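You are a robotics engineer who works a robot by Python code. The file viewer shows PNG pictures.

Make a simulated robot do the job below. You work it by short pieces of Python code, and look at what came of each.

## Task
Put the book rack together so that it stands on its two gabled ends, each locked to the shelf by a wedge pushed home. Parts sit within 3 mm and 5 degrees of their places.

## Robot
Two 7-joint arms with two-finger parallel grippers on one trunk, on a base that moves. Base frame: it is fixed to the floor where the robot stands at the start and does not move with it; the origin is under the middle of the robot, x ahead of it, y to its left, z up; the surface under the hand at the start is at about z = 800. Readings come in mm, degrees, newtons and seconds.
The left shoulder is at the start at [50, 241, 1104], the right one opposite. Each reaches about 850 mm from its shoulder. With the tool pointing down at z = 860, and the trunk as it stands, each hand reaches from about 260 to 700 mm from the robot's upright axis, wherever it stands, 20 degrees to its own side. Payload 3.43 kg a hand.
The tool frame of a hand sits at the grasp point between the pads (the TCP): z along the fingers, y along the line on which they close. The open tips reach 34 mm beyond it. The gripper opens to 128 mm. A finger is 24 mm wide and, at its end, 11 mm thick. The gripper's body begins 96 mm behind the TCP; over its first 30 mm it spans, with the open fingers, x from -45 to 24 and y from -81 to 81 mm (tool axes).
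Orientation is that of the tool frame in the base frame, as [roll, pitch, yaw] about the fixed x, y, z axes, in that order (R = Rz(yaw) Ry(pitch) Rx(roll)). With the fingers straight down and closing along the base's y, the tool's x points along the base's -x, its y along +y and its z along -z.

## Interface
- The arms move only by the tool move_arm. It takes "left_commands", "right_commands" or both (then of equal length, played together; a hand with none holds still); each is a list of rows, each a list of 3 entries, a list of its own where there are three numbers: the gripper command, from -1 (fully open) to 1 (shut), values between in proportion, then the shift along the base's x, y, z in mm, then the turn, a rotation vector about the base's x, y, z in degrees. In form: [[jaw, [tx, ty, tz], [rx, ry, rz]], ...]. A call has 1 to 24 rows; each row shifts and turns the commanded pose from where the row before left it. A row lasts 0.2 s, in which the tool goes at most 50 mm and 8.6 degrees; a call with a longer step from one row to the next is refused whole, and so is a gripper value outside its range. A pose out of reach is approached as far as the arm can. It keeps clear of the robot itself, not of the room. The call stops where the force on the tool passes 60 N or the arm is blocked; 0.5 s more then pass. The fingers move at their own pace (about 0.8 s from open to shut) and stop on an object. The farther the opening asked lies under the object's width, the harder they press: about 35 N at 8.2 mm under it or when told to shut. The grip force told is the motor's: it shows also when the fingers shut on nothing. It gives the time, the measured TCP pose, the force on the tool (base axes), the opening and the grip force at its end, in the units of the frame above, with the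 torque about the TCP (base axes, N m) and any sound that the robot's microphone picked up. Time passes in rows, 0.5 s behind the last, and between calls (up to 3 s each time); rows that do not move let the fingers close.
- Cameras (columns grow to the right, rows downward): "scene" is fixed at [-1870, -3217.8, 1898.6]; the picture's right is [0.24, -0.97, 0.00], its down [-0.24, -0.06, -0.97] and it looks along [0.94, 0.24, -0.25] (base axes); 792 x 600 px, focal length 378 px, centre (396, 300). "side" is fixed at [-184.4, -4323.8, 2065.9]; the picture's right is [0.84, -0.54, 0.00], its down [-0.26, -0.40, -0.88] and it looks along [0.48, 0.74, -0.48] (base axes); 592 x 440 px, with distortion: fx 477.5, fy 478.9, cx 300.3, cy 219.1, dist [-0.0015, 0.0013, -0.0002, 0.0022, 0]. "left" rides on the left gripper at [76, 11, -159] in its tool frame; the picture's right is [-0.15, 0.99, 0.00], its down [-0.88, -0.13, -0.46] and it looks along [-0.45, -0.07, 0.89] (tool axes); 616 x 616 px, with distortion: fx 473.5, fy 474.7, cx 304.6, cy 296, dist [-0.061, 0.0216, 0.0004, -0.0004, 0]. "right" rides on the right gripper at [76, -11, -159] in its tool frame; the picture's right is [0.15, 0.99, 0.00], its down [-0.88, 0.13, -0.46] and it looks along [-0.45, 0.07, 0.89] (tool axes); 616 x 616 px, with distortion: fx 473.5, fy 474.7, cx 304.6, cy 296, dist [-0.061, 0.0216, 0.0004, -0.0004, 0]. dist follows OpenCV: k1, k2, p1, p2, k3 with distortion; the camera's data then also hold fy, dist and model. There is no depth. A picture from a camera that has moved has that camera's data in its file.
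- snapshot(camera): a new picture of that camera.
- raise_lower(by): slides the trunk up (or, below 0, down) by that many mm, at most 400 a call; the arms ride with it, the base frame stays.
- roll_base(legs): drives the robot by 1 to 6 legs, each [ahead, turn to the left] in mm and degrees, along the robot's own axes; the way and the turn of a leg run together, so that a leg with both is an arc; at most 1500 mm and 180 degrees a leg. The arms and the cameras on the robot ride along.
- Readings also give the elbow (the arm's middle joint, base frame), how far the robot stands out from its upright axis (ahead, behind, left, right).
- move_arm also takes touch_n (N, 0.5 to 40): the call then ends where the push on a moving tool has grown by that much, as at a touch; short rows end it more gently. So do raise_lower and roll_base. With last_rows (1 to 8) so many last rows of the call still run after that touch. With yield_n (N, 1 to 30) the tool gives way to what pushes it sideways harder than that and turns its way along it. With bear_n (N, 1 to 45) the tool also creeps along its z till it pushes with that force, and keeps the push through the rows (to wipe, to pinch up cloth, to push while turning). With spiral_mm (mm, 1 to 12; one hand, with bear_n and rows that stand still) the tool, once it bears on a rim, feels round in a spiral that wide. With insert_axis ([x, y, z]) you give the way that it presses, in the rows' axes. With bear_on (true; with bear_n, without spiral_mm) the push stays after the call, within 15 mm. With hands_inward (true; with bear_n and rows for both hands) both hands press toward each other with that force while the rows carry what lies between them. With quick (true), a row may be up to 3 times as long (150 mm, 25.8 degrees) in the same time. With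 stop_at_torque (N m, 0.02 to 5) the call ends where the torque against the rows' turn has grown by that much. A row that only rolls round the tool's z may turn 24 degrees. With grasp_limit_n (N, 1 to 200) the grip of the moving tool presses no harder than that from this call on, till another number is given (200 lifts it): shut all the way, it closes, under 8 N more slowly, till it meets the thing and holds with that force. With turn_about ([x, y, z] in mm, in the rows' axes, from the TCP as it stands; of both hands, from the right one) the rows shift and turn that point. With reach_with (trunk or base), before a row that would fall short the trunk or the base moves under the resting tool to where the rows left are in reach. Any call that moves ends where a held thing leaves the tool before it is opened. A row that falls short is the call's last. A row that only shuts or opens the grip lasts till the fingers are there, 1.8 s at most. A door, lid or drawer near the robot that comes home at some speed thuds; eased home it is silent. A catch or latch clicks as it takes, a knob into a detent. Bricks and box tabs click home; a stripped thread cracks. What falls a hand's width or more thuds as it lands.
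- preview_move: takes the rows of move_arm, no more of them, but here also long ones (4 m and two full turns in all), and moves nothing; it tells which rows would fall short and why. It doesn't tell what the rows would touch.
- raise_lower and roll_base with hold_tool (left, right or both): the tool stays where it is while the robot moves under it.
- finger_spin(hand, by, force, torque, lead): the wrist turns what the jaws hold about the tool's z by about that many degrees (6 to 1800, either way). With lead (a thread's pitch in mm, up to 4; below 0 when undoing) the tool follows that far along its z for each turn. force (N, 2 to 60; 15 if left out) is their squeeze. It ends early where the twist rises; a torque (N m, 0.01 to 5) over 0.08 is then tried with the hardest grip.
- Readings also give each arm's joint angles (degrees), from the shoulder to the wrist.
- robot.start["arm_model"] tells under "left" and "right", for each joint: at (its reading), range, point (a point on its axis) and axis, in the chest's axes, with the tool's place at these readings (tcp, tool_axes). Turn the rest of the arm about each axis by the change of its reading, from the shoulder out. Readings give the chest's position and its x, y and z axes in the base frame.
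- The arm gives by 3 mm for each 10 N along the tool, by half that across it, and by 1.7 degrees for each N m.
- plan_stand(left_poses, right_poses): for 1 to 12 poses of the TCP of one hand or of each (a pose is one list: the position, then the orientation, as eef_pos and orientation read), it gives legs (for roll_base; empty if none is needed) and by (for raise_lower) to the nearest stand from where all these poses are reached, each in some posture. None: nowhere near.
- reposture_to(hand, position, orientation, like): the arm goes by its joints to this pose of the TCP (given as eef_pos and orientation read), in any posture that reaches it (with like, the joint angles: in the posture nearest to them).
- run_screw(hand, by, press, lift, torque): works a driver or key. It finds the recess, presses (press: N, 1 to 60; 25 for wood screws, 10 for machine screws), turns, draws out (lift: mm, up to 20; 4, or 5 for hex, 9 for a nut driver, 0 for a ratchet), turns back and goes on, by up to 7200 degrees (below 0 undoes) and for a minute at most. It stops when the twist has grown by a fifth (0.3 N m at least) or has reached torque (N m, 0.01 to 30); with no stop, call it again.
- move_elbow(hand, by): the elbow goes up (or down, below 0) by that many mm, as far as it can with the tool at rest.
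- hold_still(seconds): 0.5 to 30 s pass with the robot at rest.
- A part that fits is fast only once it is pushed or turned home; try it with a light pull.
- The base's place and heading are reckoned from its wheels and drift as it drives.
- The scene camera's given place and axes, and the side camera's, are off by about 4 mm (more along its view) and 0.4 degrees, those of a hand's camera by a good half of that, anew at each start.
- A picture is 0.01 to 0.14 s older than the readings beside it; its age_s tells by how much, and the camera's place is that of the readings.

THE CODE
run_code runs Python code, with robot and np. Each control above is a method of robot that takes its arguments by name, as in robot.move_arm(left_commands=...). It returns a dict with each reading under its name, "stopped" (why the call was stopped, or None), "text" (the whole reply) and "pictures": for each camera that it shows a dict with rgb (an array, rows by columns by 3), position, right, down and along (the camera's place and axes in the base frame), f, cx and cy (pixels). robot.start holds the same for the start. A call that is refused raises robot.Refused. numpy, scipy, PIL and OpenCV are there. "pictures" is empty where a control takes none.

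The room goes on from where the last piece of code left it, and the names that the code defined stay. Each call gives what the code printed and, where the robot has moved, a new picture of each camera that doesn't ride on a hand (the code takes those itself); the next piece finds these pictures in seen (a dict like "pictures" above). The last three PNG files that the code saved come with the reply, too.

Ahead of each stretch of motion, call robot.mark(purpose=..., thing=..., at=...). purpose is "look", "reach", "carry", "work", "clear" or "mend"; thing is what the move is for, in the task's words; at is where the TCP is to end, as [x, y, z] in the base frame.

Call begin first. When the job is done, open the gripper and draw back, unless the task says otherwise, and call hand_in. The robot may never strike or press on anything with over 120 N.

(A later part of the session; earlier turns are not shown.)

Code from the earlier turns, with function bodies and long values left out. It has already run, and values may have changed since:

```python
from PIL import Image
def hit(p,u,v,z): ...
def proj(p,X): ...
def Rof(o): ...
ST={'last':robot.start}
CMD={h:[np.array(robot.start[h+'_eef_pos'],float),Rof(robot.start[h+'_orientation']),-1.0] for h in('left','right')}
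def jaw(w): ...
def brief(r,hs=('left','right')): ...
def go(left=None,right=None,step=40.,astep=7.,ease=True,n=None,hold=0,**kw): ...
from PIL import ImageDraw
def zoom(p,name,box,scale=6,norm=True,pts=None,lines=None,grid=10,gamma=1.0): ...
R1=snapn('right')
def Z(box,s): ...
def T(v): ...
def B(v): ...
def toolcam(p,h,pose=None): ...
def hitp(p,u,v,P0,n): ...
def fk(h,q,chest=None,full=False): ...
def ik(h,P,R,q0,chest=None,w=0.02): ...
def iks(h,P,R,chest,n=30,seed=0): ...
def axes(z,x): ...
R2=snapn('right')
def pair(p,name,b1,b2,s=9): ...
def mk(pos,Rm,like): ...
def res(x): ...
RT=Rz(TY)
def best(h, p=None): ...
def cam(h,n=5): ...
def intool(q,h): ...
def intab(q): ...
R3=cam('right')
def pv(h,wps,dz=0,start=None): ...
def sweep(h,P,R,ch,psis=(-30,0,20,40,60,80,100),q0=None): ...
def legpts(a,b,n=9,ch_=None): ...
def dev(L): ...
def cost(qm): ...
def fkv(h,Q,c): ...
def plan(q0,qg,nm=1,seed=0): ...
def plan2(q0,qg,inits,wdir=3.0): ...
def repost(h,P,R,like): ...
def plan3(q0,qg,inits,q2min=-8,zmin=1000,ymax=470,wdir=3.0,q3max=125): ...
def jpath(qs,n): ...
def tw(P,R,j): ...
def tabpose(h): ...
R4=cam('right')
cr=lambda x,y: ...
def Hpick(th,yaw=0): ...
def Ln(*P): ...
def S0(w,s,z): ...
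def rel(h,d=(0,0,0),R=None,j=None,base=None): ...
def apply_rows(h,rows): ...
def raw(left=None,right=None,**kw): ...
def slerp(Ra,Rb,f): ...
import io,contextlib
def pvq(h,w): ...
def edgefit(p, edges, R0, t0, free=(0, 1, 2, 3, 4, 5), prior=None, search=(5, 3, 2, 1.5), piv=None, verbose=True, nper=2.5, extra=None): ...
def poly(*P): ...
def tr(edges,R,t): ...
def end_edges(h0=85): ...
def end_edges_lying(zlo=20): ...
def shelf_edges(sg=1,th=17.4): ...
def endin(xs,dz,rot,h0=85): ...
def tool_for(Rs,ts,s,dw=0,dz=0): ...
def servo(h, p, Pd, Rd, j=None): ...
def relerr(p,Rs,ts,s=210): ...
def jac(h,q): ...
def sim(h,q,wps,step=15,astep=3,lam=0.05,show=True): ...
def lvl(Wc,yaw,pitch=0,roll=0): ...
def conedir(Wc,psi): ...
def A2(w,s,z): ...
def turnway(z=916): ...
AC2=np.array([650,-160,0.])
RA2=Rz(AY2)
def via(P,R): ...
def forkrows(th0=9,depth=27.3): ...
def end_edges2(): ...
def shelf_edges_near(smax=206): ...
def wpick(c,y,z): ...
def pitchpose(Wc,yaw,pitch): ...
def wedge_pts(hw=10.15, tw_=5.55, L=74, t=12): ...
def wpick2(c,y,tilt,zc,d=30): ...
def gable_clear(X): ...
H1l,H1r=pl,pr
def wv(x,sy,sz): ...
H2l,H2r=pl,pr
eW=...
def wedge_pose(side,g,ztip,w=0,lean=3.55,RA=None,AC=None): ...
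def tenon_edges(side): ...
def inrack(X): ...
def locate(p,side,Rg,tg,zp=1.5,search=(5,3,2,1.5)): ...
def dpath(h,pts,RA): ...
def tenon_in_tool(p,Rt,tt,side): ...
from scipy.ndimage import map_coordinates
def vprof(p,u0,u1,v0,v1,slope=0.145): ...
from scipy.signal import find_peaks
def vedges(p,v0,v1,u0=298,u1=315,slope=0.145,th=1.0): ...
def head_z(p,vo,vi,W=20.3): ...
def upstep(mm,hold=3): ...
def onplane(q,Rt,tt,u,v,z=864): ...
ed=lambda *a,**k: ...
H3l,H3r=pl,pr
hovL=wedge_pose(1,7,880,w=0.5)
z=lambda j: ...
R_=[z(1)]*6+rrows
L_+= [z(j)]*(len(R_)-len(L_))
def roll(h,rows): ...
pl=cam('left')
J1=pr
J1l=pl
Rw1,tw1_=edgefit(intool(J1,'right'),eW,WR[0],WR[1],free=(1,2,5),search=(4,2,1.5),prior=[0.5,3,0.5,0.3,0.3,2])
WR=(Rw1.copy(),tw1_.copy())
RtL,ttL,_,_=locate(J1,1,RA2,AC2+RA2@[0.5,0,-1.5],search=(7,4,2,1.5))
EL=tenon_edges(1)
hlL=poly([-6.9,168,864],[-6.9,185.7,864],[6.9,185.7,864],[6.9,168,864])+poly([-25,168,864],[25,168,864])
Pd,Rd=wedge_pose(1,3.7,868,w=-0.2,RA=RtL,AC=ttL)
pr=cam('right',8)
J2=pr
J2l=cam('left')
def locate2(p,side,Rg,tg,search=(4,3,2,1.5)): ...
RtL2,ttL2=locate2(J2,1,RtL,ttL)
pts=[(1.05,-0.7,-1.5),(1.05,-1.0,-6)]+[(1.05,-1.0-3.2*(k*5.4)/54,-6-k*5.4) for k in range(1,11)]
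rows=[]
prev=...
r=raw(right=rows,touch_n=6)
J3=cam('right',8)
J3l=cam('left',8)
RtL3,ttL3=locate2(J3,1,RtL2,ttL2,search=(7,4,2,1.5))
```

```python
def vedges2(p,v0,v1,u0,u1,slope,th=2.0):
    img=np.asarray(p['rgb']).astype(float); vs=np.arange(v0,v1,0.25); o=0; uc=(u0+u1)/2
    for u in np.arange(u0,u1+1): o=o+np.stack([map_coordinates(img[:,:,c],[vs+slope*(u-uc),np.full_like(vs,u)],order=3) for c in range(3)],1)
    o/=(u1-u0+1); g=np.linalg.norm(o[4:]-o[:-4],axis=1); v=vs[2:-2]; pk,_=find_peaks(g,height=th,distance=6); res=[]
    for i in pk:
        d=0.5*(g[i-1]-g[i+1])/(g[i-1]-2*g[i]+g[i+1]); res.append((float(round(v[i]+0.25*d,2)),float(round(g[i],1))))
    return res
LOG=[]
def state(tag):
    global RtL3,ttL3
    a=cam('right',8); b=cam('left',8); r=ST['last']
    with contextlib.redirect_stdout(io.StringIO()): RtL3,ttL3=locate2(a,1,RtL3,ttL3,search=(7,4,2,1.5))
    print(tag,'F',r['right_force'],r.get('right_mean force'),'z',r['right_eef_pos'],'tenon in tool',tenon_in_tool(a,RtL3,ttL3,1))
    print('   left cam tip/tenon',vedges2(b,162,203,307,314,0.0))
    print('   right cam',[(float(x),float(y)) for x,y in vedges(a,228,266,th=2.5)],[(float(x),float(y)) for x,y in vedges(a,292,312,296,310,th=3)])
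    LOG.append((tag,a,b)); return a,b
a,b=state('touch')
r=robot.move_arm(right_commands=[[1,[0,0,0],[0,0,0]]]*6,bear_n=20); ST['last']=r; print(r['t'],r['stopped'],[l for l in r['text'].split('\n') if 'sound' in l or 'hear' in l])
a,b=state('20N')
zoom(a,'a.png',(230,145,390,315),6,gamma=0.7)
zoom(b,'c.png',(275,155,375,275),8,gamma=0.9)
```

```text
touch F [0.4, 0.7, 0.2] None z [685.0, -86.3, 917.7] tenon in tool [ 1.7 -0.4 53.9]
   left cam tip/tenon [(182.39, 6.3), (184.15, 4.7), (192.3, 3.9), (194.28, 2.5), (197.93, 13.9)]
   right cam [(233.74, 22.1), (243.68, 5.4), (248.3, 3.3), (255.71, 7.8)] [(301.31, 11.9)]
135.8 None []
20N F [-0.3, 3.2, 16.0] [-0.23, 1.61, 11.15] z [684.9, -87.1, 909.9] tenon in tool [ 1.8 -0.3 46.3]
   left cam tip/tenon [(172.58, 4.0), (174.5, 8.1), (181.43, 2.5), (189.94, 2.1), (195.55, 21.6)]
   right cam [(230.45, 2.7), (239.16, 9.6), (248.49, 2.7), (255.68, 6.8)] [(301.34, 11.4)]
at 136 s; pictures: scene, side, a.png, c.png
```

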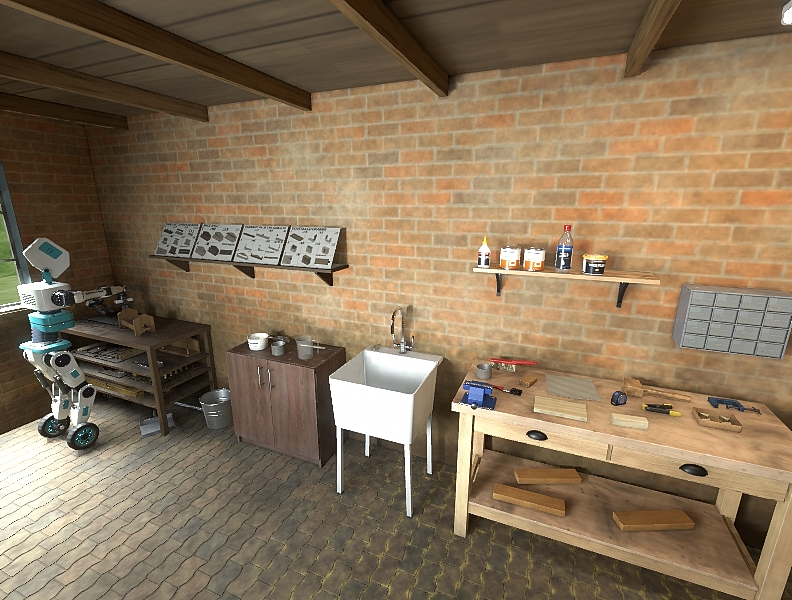

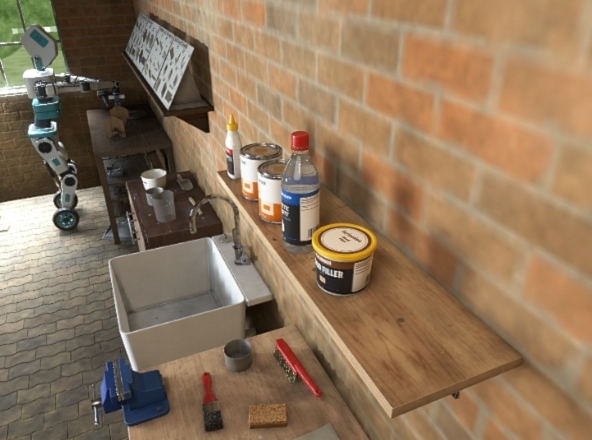

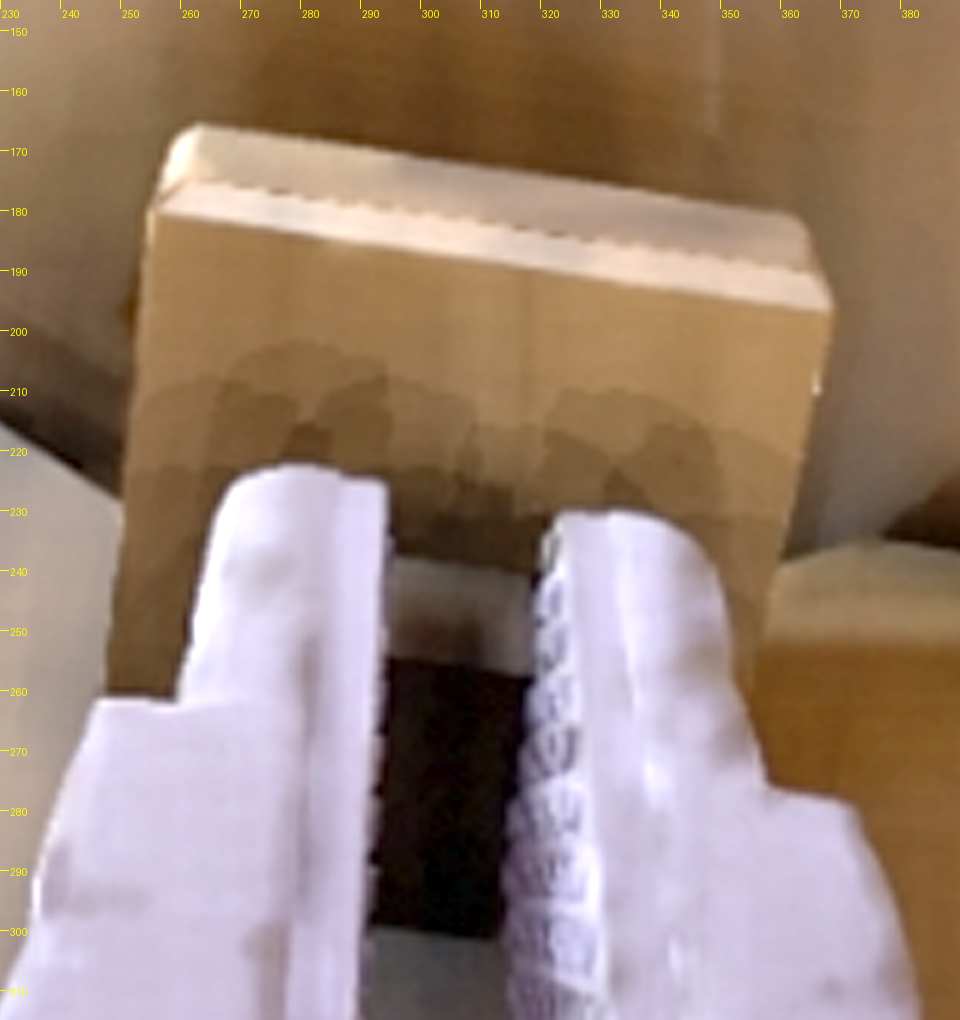

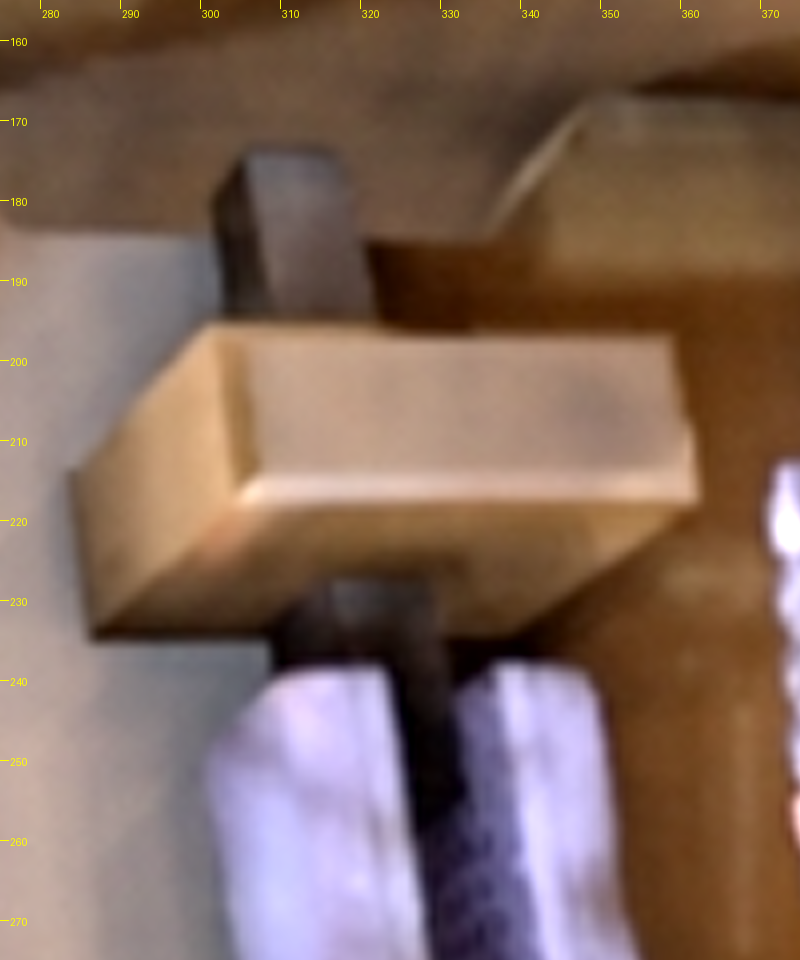

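```python
r=robot.move_arm(right_commands=[[1,[0,0,0],[0,0,0]]]*7,bear_n=30); ST['last']=r; print(r['t'],r['stopped'],[l for l in r['text'].split('\n') if 'sound' in l or 'hear' in l])
a,b=state('30N')
zoom(a,'a.png',(230,145,390,315),6,gamma=0.7)
zoom(b,'c.png',(275,155,375,275),8,gamma=0.9)
```

```text
137.3 None []
30N F [-1.5, 1.5, 29.2] [-1.24, 1.74, 27.16] z [686.1, -87.8, 906.6] tenon in tool [ 1.8 -0.4 44. ]
   left cam tip/tenon [(169.65, 2.3), (171.56, 9.4), (180.51, 2.6), (182.47, 2.2), (187.13, 2.1), (194.23, 31.2), (202.09, 2.1)]
   right cam [(240.94, 9.0), (255.67, 7.7)] [(301.43, 11.8)]
at 137 s; pictures: scene, side, a.png, c.png
```

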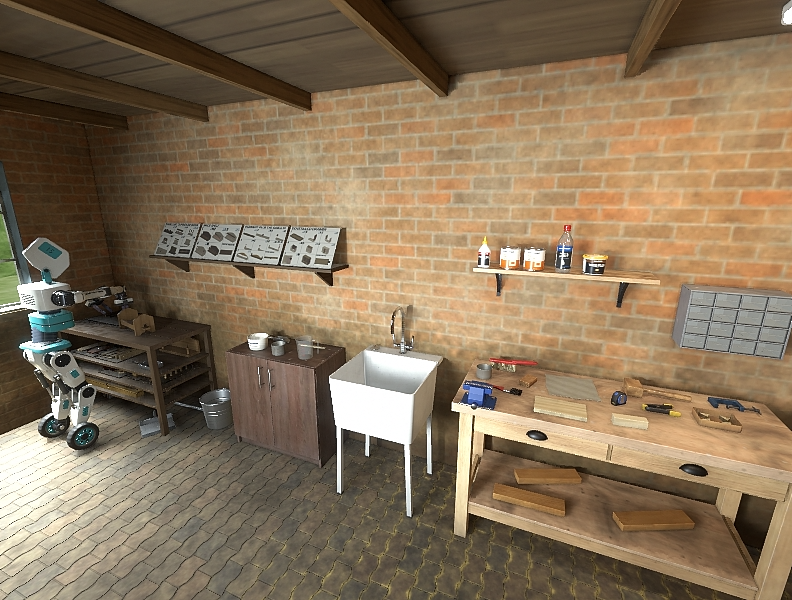

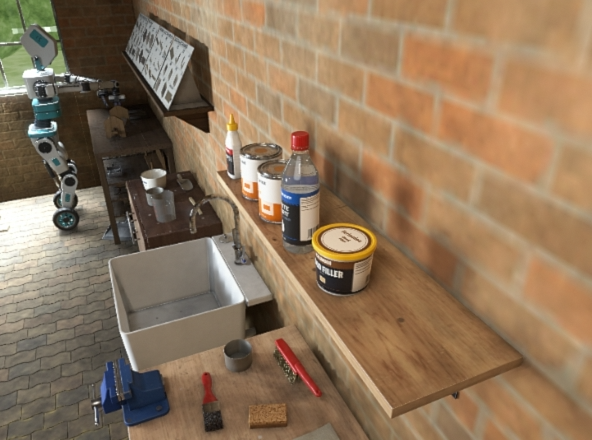

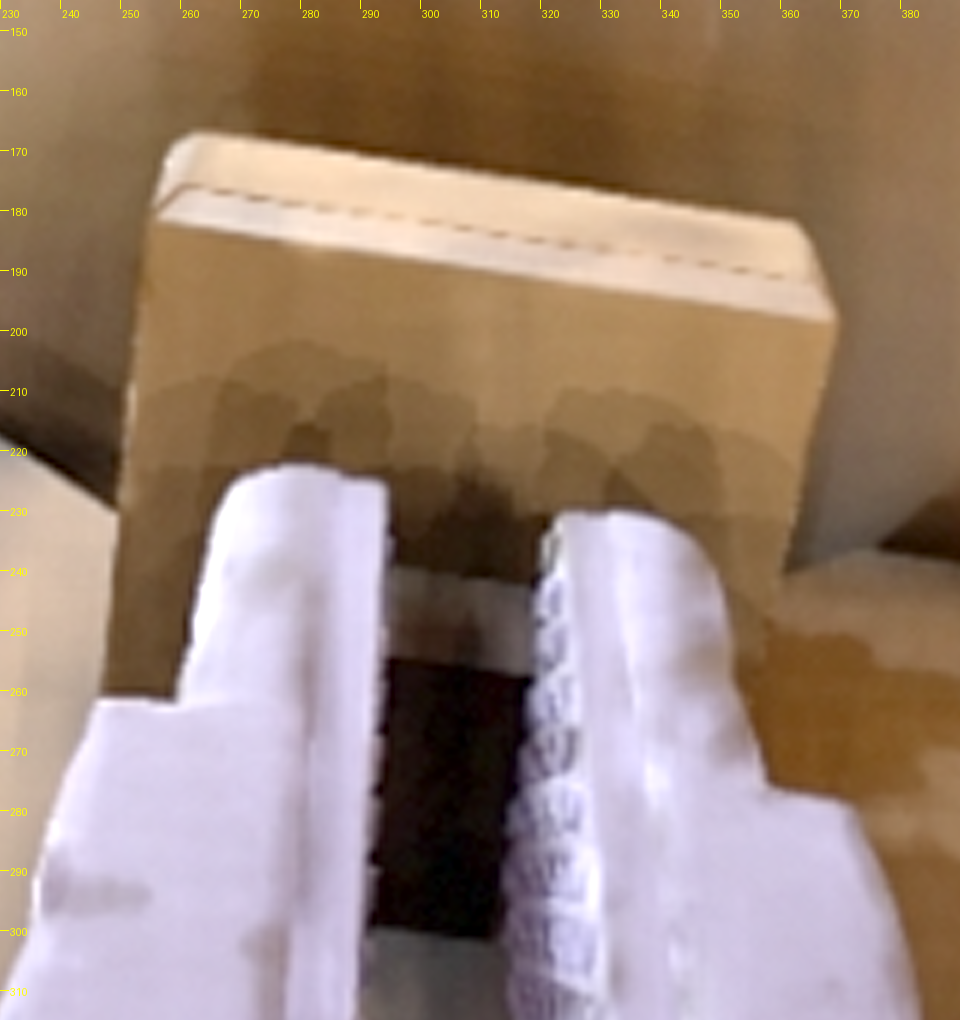

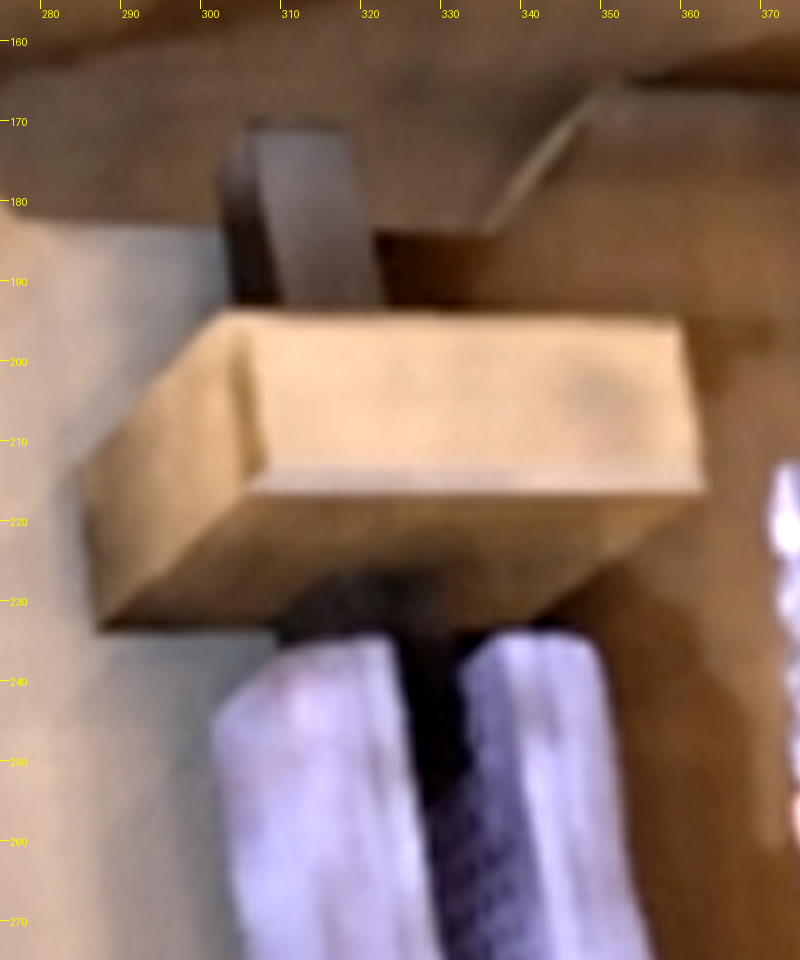

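```python
r=robot.move_arm(right_commands=[[1,[0,0,0],[0,0,0]]]*6,bear_n=37); ST['last']=r; print(r['t'],r['stopped'],[l for l in r['text'].split('\n') if 'sound' in l or 'hear' in l])
a,b=state('37N')
zoom(a,'a.png',(230,145,390,315),6,gamma=0.7)
zoom(b,'c.png',(275,155,375,275),8,gamma=0.9)
```

```text
138.8 None []
37N F [-3.3, 1.8, 34.4] [-2.62, 1.98, 34.29] z [685.6, -85.9, 905.4] tenon in tool [ 1.7 -0.4 41.8]
   left cam tip/tenon [(169.64, 7.5), (183.25, 2.9), (185.16, 2.1), (188.3, 2.4), (194.57, 25.9)]
   right cam [(242.89, 5.9), (256.96, 6.9)] [(302.96, 14.1)]
at 139 s; pictures: scene, side, a.png, c.png
```

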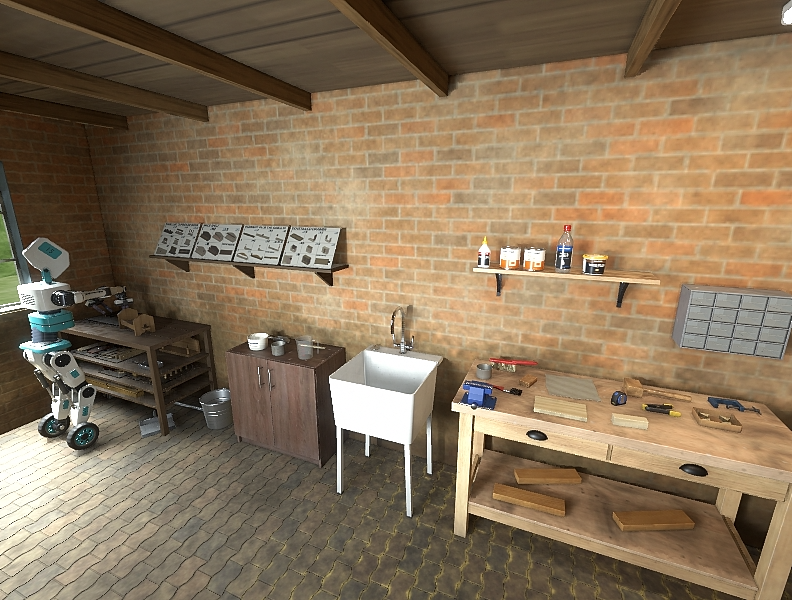

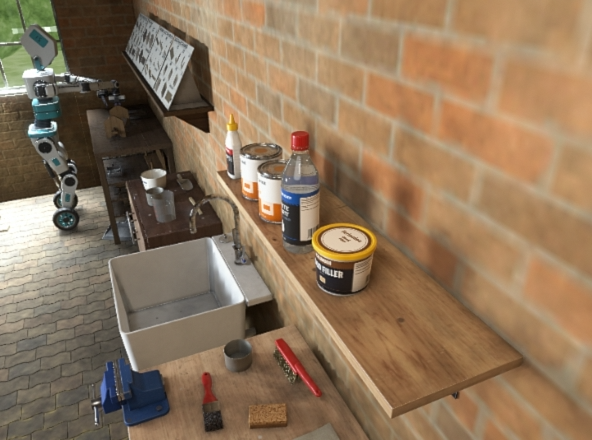

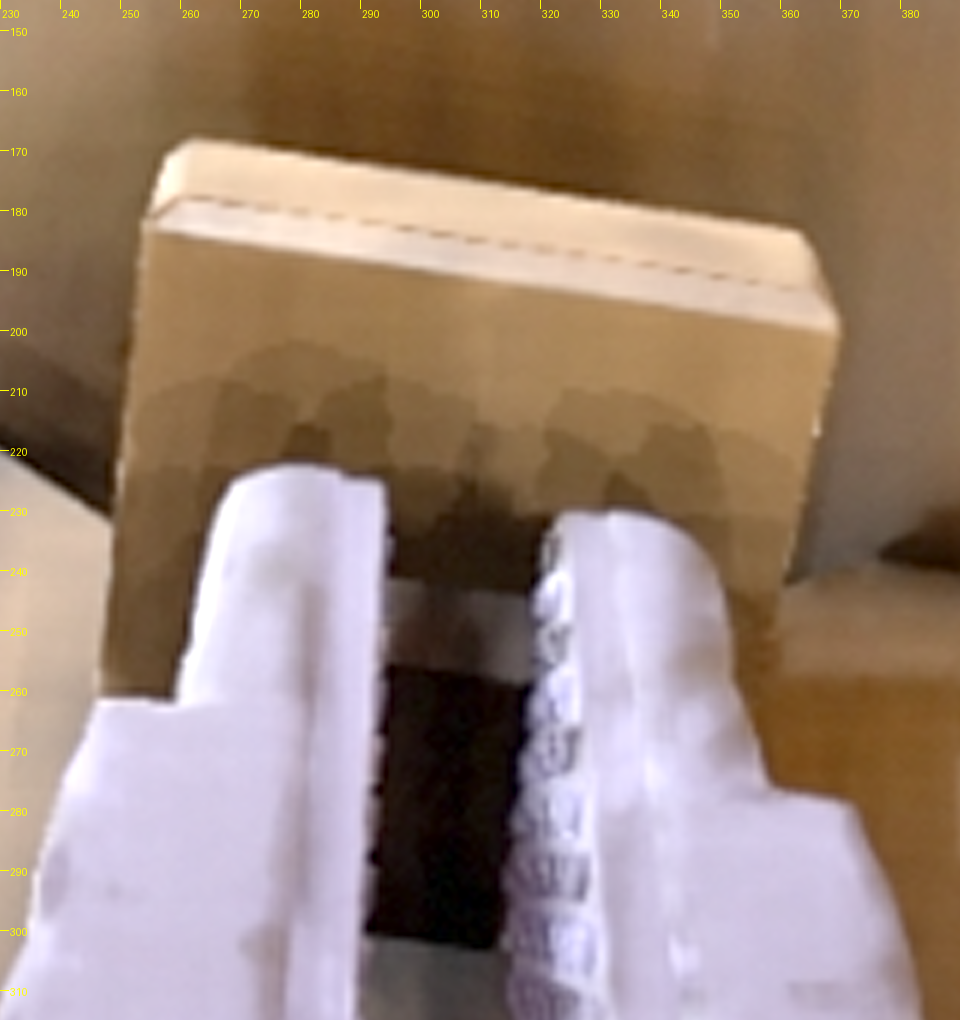

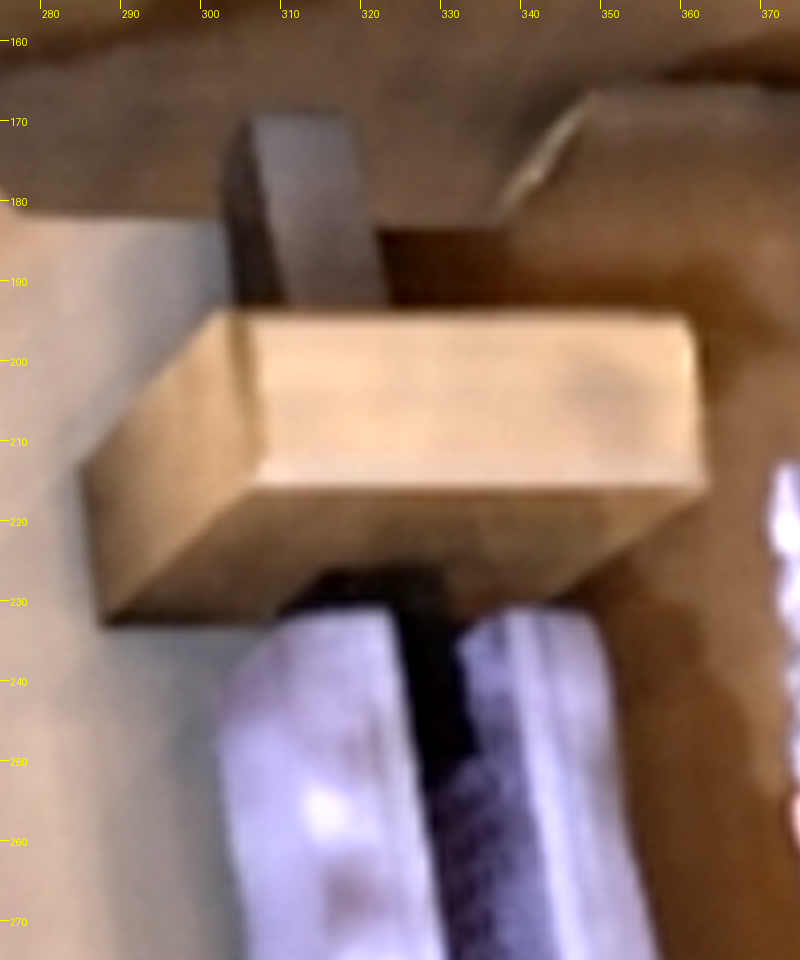

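```python
names=[k for k,v in globals().items() if isinstance(v,dict) and 'rgb' in v]
print(names)
for p_,nm in ((H1r,'a.png'),(H3r,'b.png')):
    q=intab(p_); uv=proj(q,[A2(-60,150,864),A2(60,150,864),A2(-60,150,900)]); print(uv, q['position'], RA2.T@(q['position']-AC2))
zoom(H2r,'a.png',(170,0,290,160),6,gamma=0.7)
zoom(H3r,'b.png',(170,0,290,160),6,gamma=0.7)
```

```text
['pl', 'pr', 'sc', 'sd', 'L1', 'R1', 'a', 'b', 'Lt', 'q', 'L2', 'R2', 'p', 'L3', 'R3', 'ps', 'L4', 'qa', 'L5', 'R4', 'L6', 'R5', 'L7', 'R6', 'L8', 'R7', 'L9', 'R8', 'Lq', 'L10', 'L11', 'L12', 'L13', 'L14', 'R9', 'L15', 'L16', 'L17', 'L18', 'L19', 'L20', 'L21', 'PW2a', 'PRw', 'PW2b', 'PW2c', 'PW2d', 'H1l', 'H1r', 'ql_', 'qr_', 'H2l', 'H2r', 'I1', 'PW1a', 'I2', 'I3', 'I4', 'I5', 'I6', 'I7', 'I8', 'I9', 'PW1b', 'PW1c', 'H3l', 'H3r', 'J1', 'J1l', 'J2', 'J2l', 'J3', 'J3l']
[[225.  123.4]
 [260.5 -48.3]
 [217.5 129.4]] [ 672.1  -61.1 1259.9] [   1.1  101.3 1259.9]
[[243.4 111.6]
 [308.7 -50.3]
 [237.6 117.1]] [ 674.   -38.5 1262.2] [  -1.8  123.8 1262.2]
at 139 s; pictures: a.png, b.png
```

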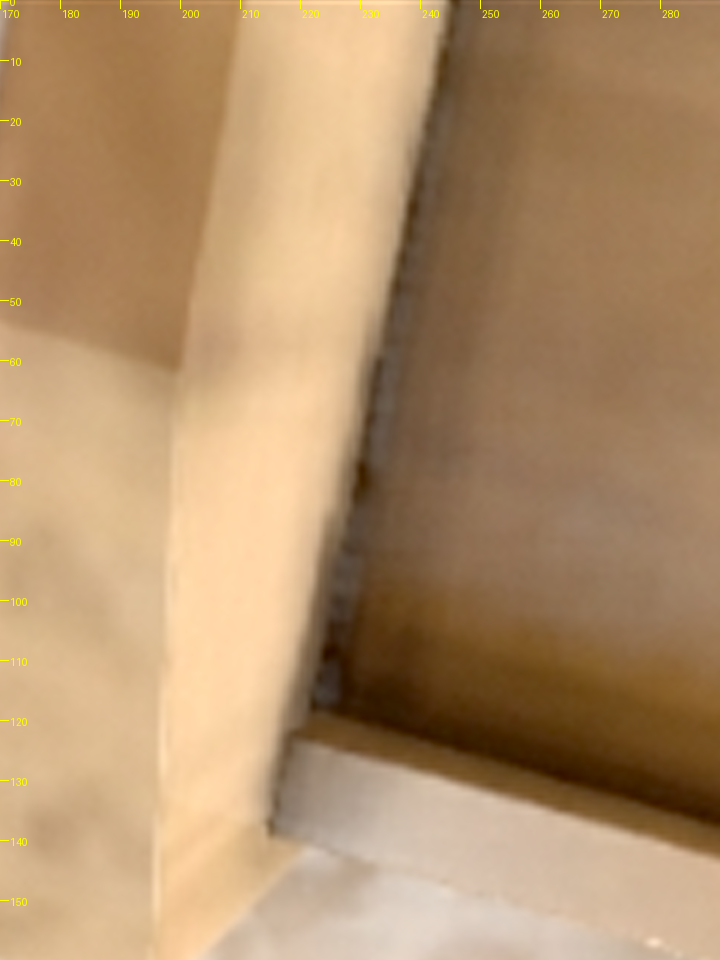

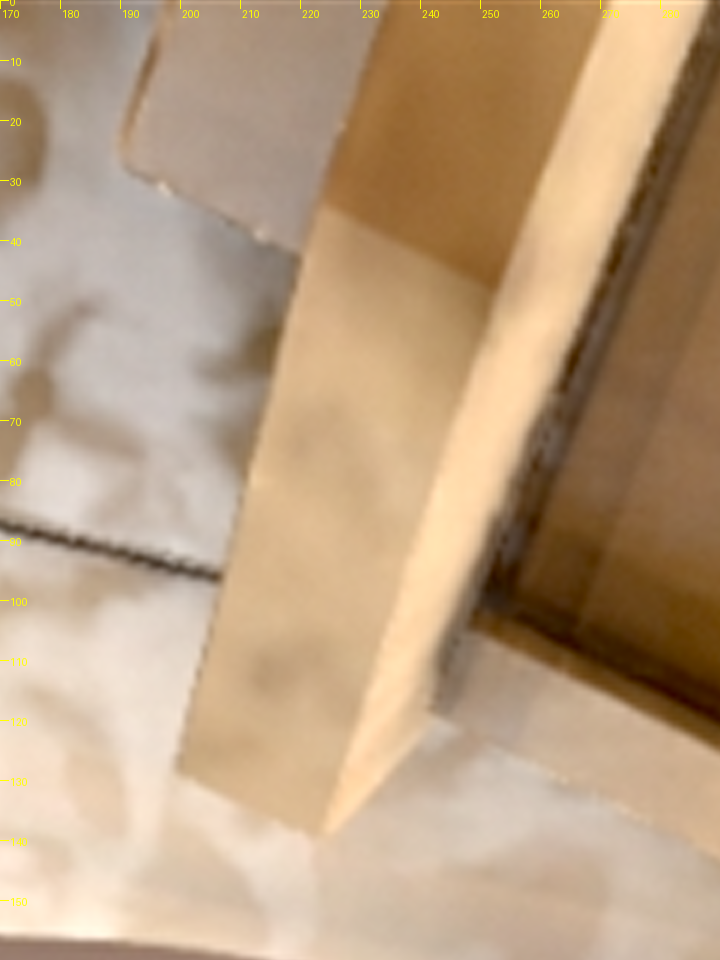

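```python
old=[f'L{i}' for i in range(1,22)]+[f'R{i}' for i in range(1,10)]
sheet=Image.new('RGB',(6*230,5*175))
for i,nm in enumerate(old):
    a_=np.asarray(globals()[nm]['rgb']).astype(float)[:460]; a_=(a_/np.percentile(a_,97)).clip(0,1)**0.7*255
    im=Image.fromarray(a_.astype(np.uint8)).resize((230,172)); ImageDraw.Draw(im).text((3,3),nm,fill=(255,255,0)); sheet.paste(im,((i%6)*230,(i//6)*175))
sheet.save('a.png')
```

```text
at 139 s; pictures: a.png
```

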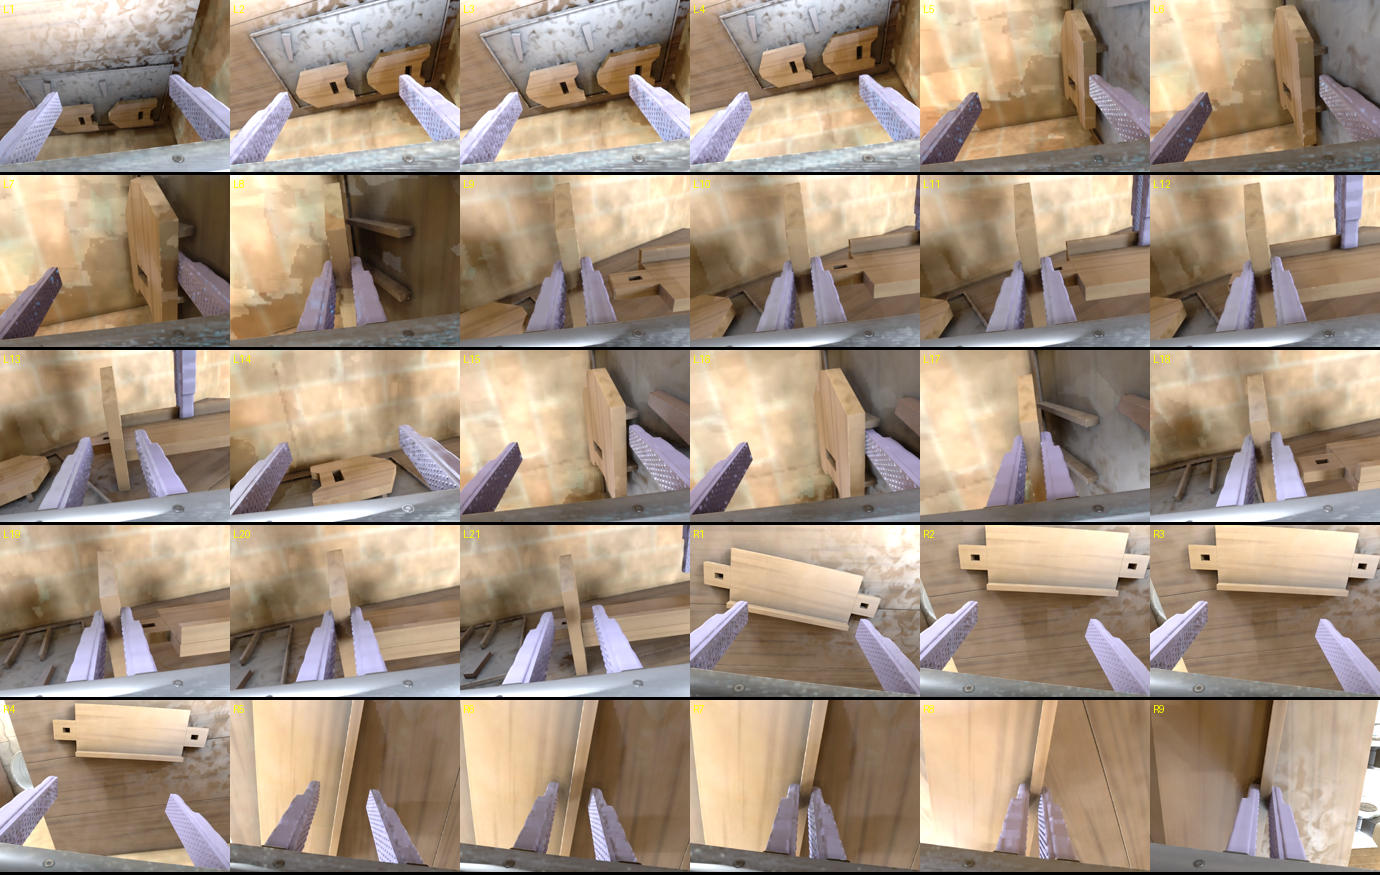

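```python
def rectify(p,R,t,w0,w1,s0,s1,res=0.1):
    ws=np.arange(w0,w1,res); ss=np.arange(s0,s1,res); W,S=np.meshgrid(ws,ss,indexing='ij')
    X=np.stack([W.ravel(),S.ravel(),np.zeros(W.size)],1)@R.T+t; uv=proj(p,X); img=np.asarray(p['rgb']).astype(float)
    return ws,ss,np.stack([map_coordinates(img[:,:,c],[uv[:,1],uv[:,0]],order=3).reshape(W.shape) for c in range(3)],2)
print(R2.keys())
Image.fromarray(np.asarray(R2['rgb'])[:230].astype(np.uint8)).resize((1540,575),Image.BICUBIC).save('a.png')
print(R2['position'],R3['position'],R4['position'],R1['position'])
```

```text
dict_keys(['position', 'right', 'down', 'along', 'f', 'cx', 'cy', 'fy', 'dist', 'model', 'age_s', 'rgb'])
[ 479.4 -428.6 1237.6] [ 479.6 -429.1 1237.2] [ 479.7 -428.8 1336.4] [ 427.7 -358.3 1238.8]
at 139 s; pictures: a.png
```

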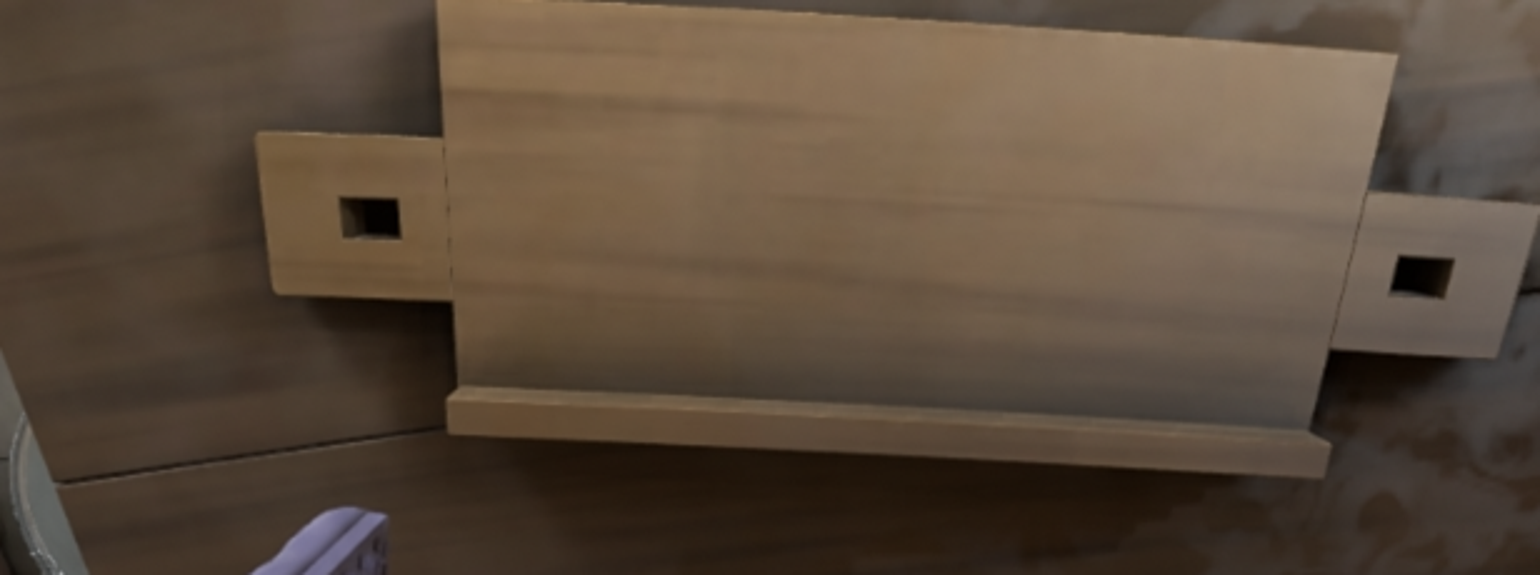

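```python
def prof_edges(ss,o,lo,hi,lin=True):
    x=(o.clip(0,255)/255)**(2.2 if lin else 1); g=np.linalg.norm(x[6:]-x[:-6],axis=1); s=ss[3:-3]; m=(s>lo)&(s<hi)
    i=np.where(m)[0][np.argmax(g[m])]; w=np.maximum(g-0.5*g[i],0)*(np.abs(s-s[i])<1.5); return (w*s).sum()/w.sum()
c1=hit(R2,438/2.5,0,818); c2=hit(R2,1397/2.5,55/2.5,818); hA=hit(R2,370/2.5,218/2.5,818); hB=hit(R2,1422/2.5,277/2.5,818)
sx=(hB-hA)/np.linalg.norm(hB-hA); Rs=np.array([np.cross(sx,[0,0,1.]),sx,[0,0,1.]]).T; ts=(hA+hB)/2
Es=[([25,s*150,0],[55,s*150,0]) for s in(1,-1)]+[([-25,s*150,0],[-45,s*150,0]) for s in(1,-1)]+[([w,s*155,0],[w,s*205,0]) for s in(1,-1) for w in(25,-25)]
for nm in('R1','R2','R3','R4'):
    p=globals()[nm]
    R_,t_=edgefit(p,Es,Rs,ts,free=(0,1,2,5),search=(6,3,2,1.5),prior=[5,5,3,1,1,2],verbose=False)
    ws,ss,im=rectify(p,R_,t_,-56,56,-218,218,0.2)
    band=lambda a,b:im[(np.abs(ws)>=a)&(np.abs(ws)<b)].mean(0)
    for lin in(True,False):
        o={}
        for k,(a,b,lo,hi) in dict(shoulder=(30,46,146,154),hole_in=(0,4.5,163,169),hole_out=(0,4.5,183,189),tip=(0,20,206,214)).items():
            o[k]=(round(-prof_edges(ss,band(a,b),-hi,-lo,lin),2),round(prof_edges(ss,band(a,b),lo,hi,lin),2))
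        print(nm,'z',round(t_[2],1),lin,{k:(float(v[0]),float(v[1])) for k,v in o.items()},'slot',round(np.mean(o['hole_out'])-np.mean(o['shoulder']),2))
    if nm=='R2':
        a_=np.hstack([im[140:420,:400],im[140:420,-400:]]); Image.fromarray((a_/np.percentile(a_,99)*255).clip(0,255).astype(np.uint8)).resize((1600,560)).save('a.png')
```

```text
R1 z 820.9 True {'shoulder': (149.76, 149.66), 'hole_in': (165.72, 165.71), 'hole_out': (185.76, 185.97), 'tip': (210.65, 210.11)} slot 36.16
R1 z 820.9 False {'shoulder': (150.0, 149.95), 'hole_in': (166.05, 166.08), 'hole_out': (185.63, 185.66), 'tip': (210.8, 210.29)} slot 35.67
R2 z 819.7 True {'shoulder': (149.77, 149.77), 'hole_in': (165.76, 165.81), 'hole_out': (185.64, 186.07), 'tip': (210.89, 210.38)} slot 36.08
R2 z 819.7 False {'shoulder': (149.99, 149.99), 'hole_in': (166.08, 166.19), 'hole_out': (185.47, 185.82), 'tip': (211.03, 210.62)} slot 35.65
R3 z 819.0 True {'shoulder': (149.77, 149.77), 'hole_in': (165.77, 165.78), 'hole_out': (185.7, 186.02), 'tip': (210.99, 210.28)} slot 36.09
R3 z 819.0 False {'shoulder': (150.0, 149.99), 'hole_in': (166.09, 166.17), 'hole_out': (185.51, 185.75), 'tip': (211.13, 210.51)} slot 35.63
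R4 z 818.7 True {'shoulder': (149.69, 149.71), 'hole_in': (165.68, 165.72), 'hole_out': (185.6, 186.06), 'tip': (211.01, 210.31)} slot 36.13
R4 z 818.7 False {'shoulder': (149.97, 150.0), 'hole_in': (166.14, 166.22), 'hole_out': (185.36, 185.72), 'tip': (211.22, 210.58)} slot 35.56
at 139 s; pictures: a.png
```

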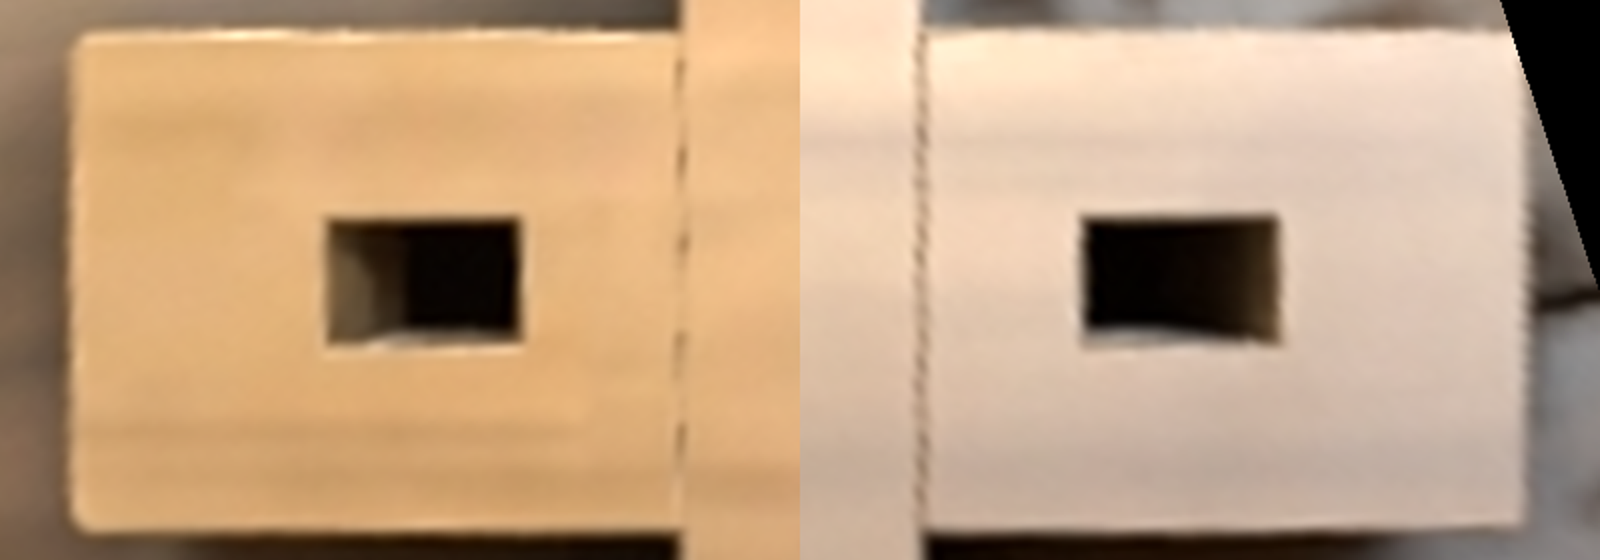

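```python
up=-Rof(ST['last']['right_orientation'])[:,2]; U=lambda mm:[float(x) for x in up*mm]; O=[0,0,0]
jo=jaw(22)
robot.mark(purpose='work',thing='second wedge, pressed fully home with the fingertips',at=[float(x) for x in np.array(ST['last']['right_eef_pos'])+up*11])
r=robot.move_arm(right_commands=[[1,U(9),O],[1,U(8.5),O],[1,O,O],[jo,O,O],[jo,U(10),O],[jo,U(9.5),O],[jo,O,O]]); ST['last']=r; brief(r,('right',))
a,b=state('released')
zoom(a,'a.png',(230,145,390,315),6,gamma=0.7)
zoom(b,'c.png',(275,155,375,275),8,gamma=0.9)
```

```text
t 140.8 stopped: None
  right [685.8, -86.3, 923.1] [179.9, 2.9, 68.7] F [-1.0, 0.0, -0.3] T [0.02, -0.02, -0.02] open 21.8 grip 0.1 q [88.2, -10.3, -100.3, 33.3, -84.3, 85.5, -34.1]
  | right joints allow a turn about the tool's z of: [200.0, -130.0]
  | stops so far: 1
released F [-1.0, 0.0, -0.3] None z [685.8, -86.3, 923.1] tenon in tool [ 2.7 -0.1 58.7]
   left cam tip/tenon [(170.13, 4.5), (171.66, 10.5), (180.4, 2.3), (191.62, 3.1), (193.05, 3.5), (195.61, 22.1), (197.4, 24.0)]
   right cam [(240.05, 25.2)] []
at 141 s; pictures: scene, side, a.png, c.png
```

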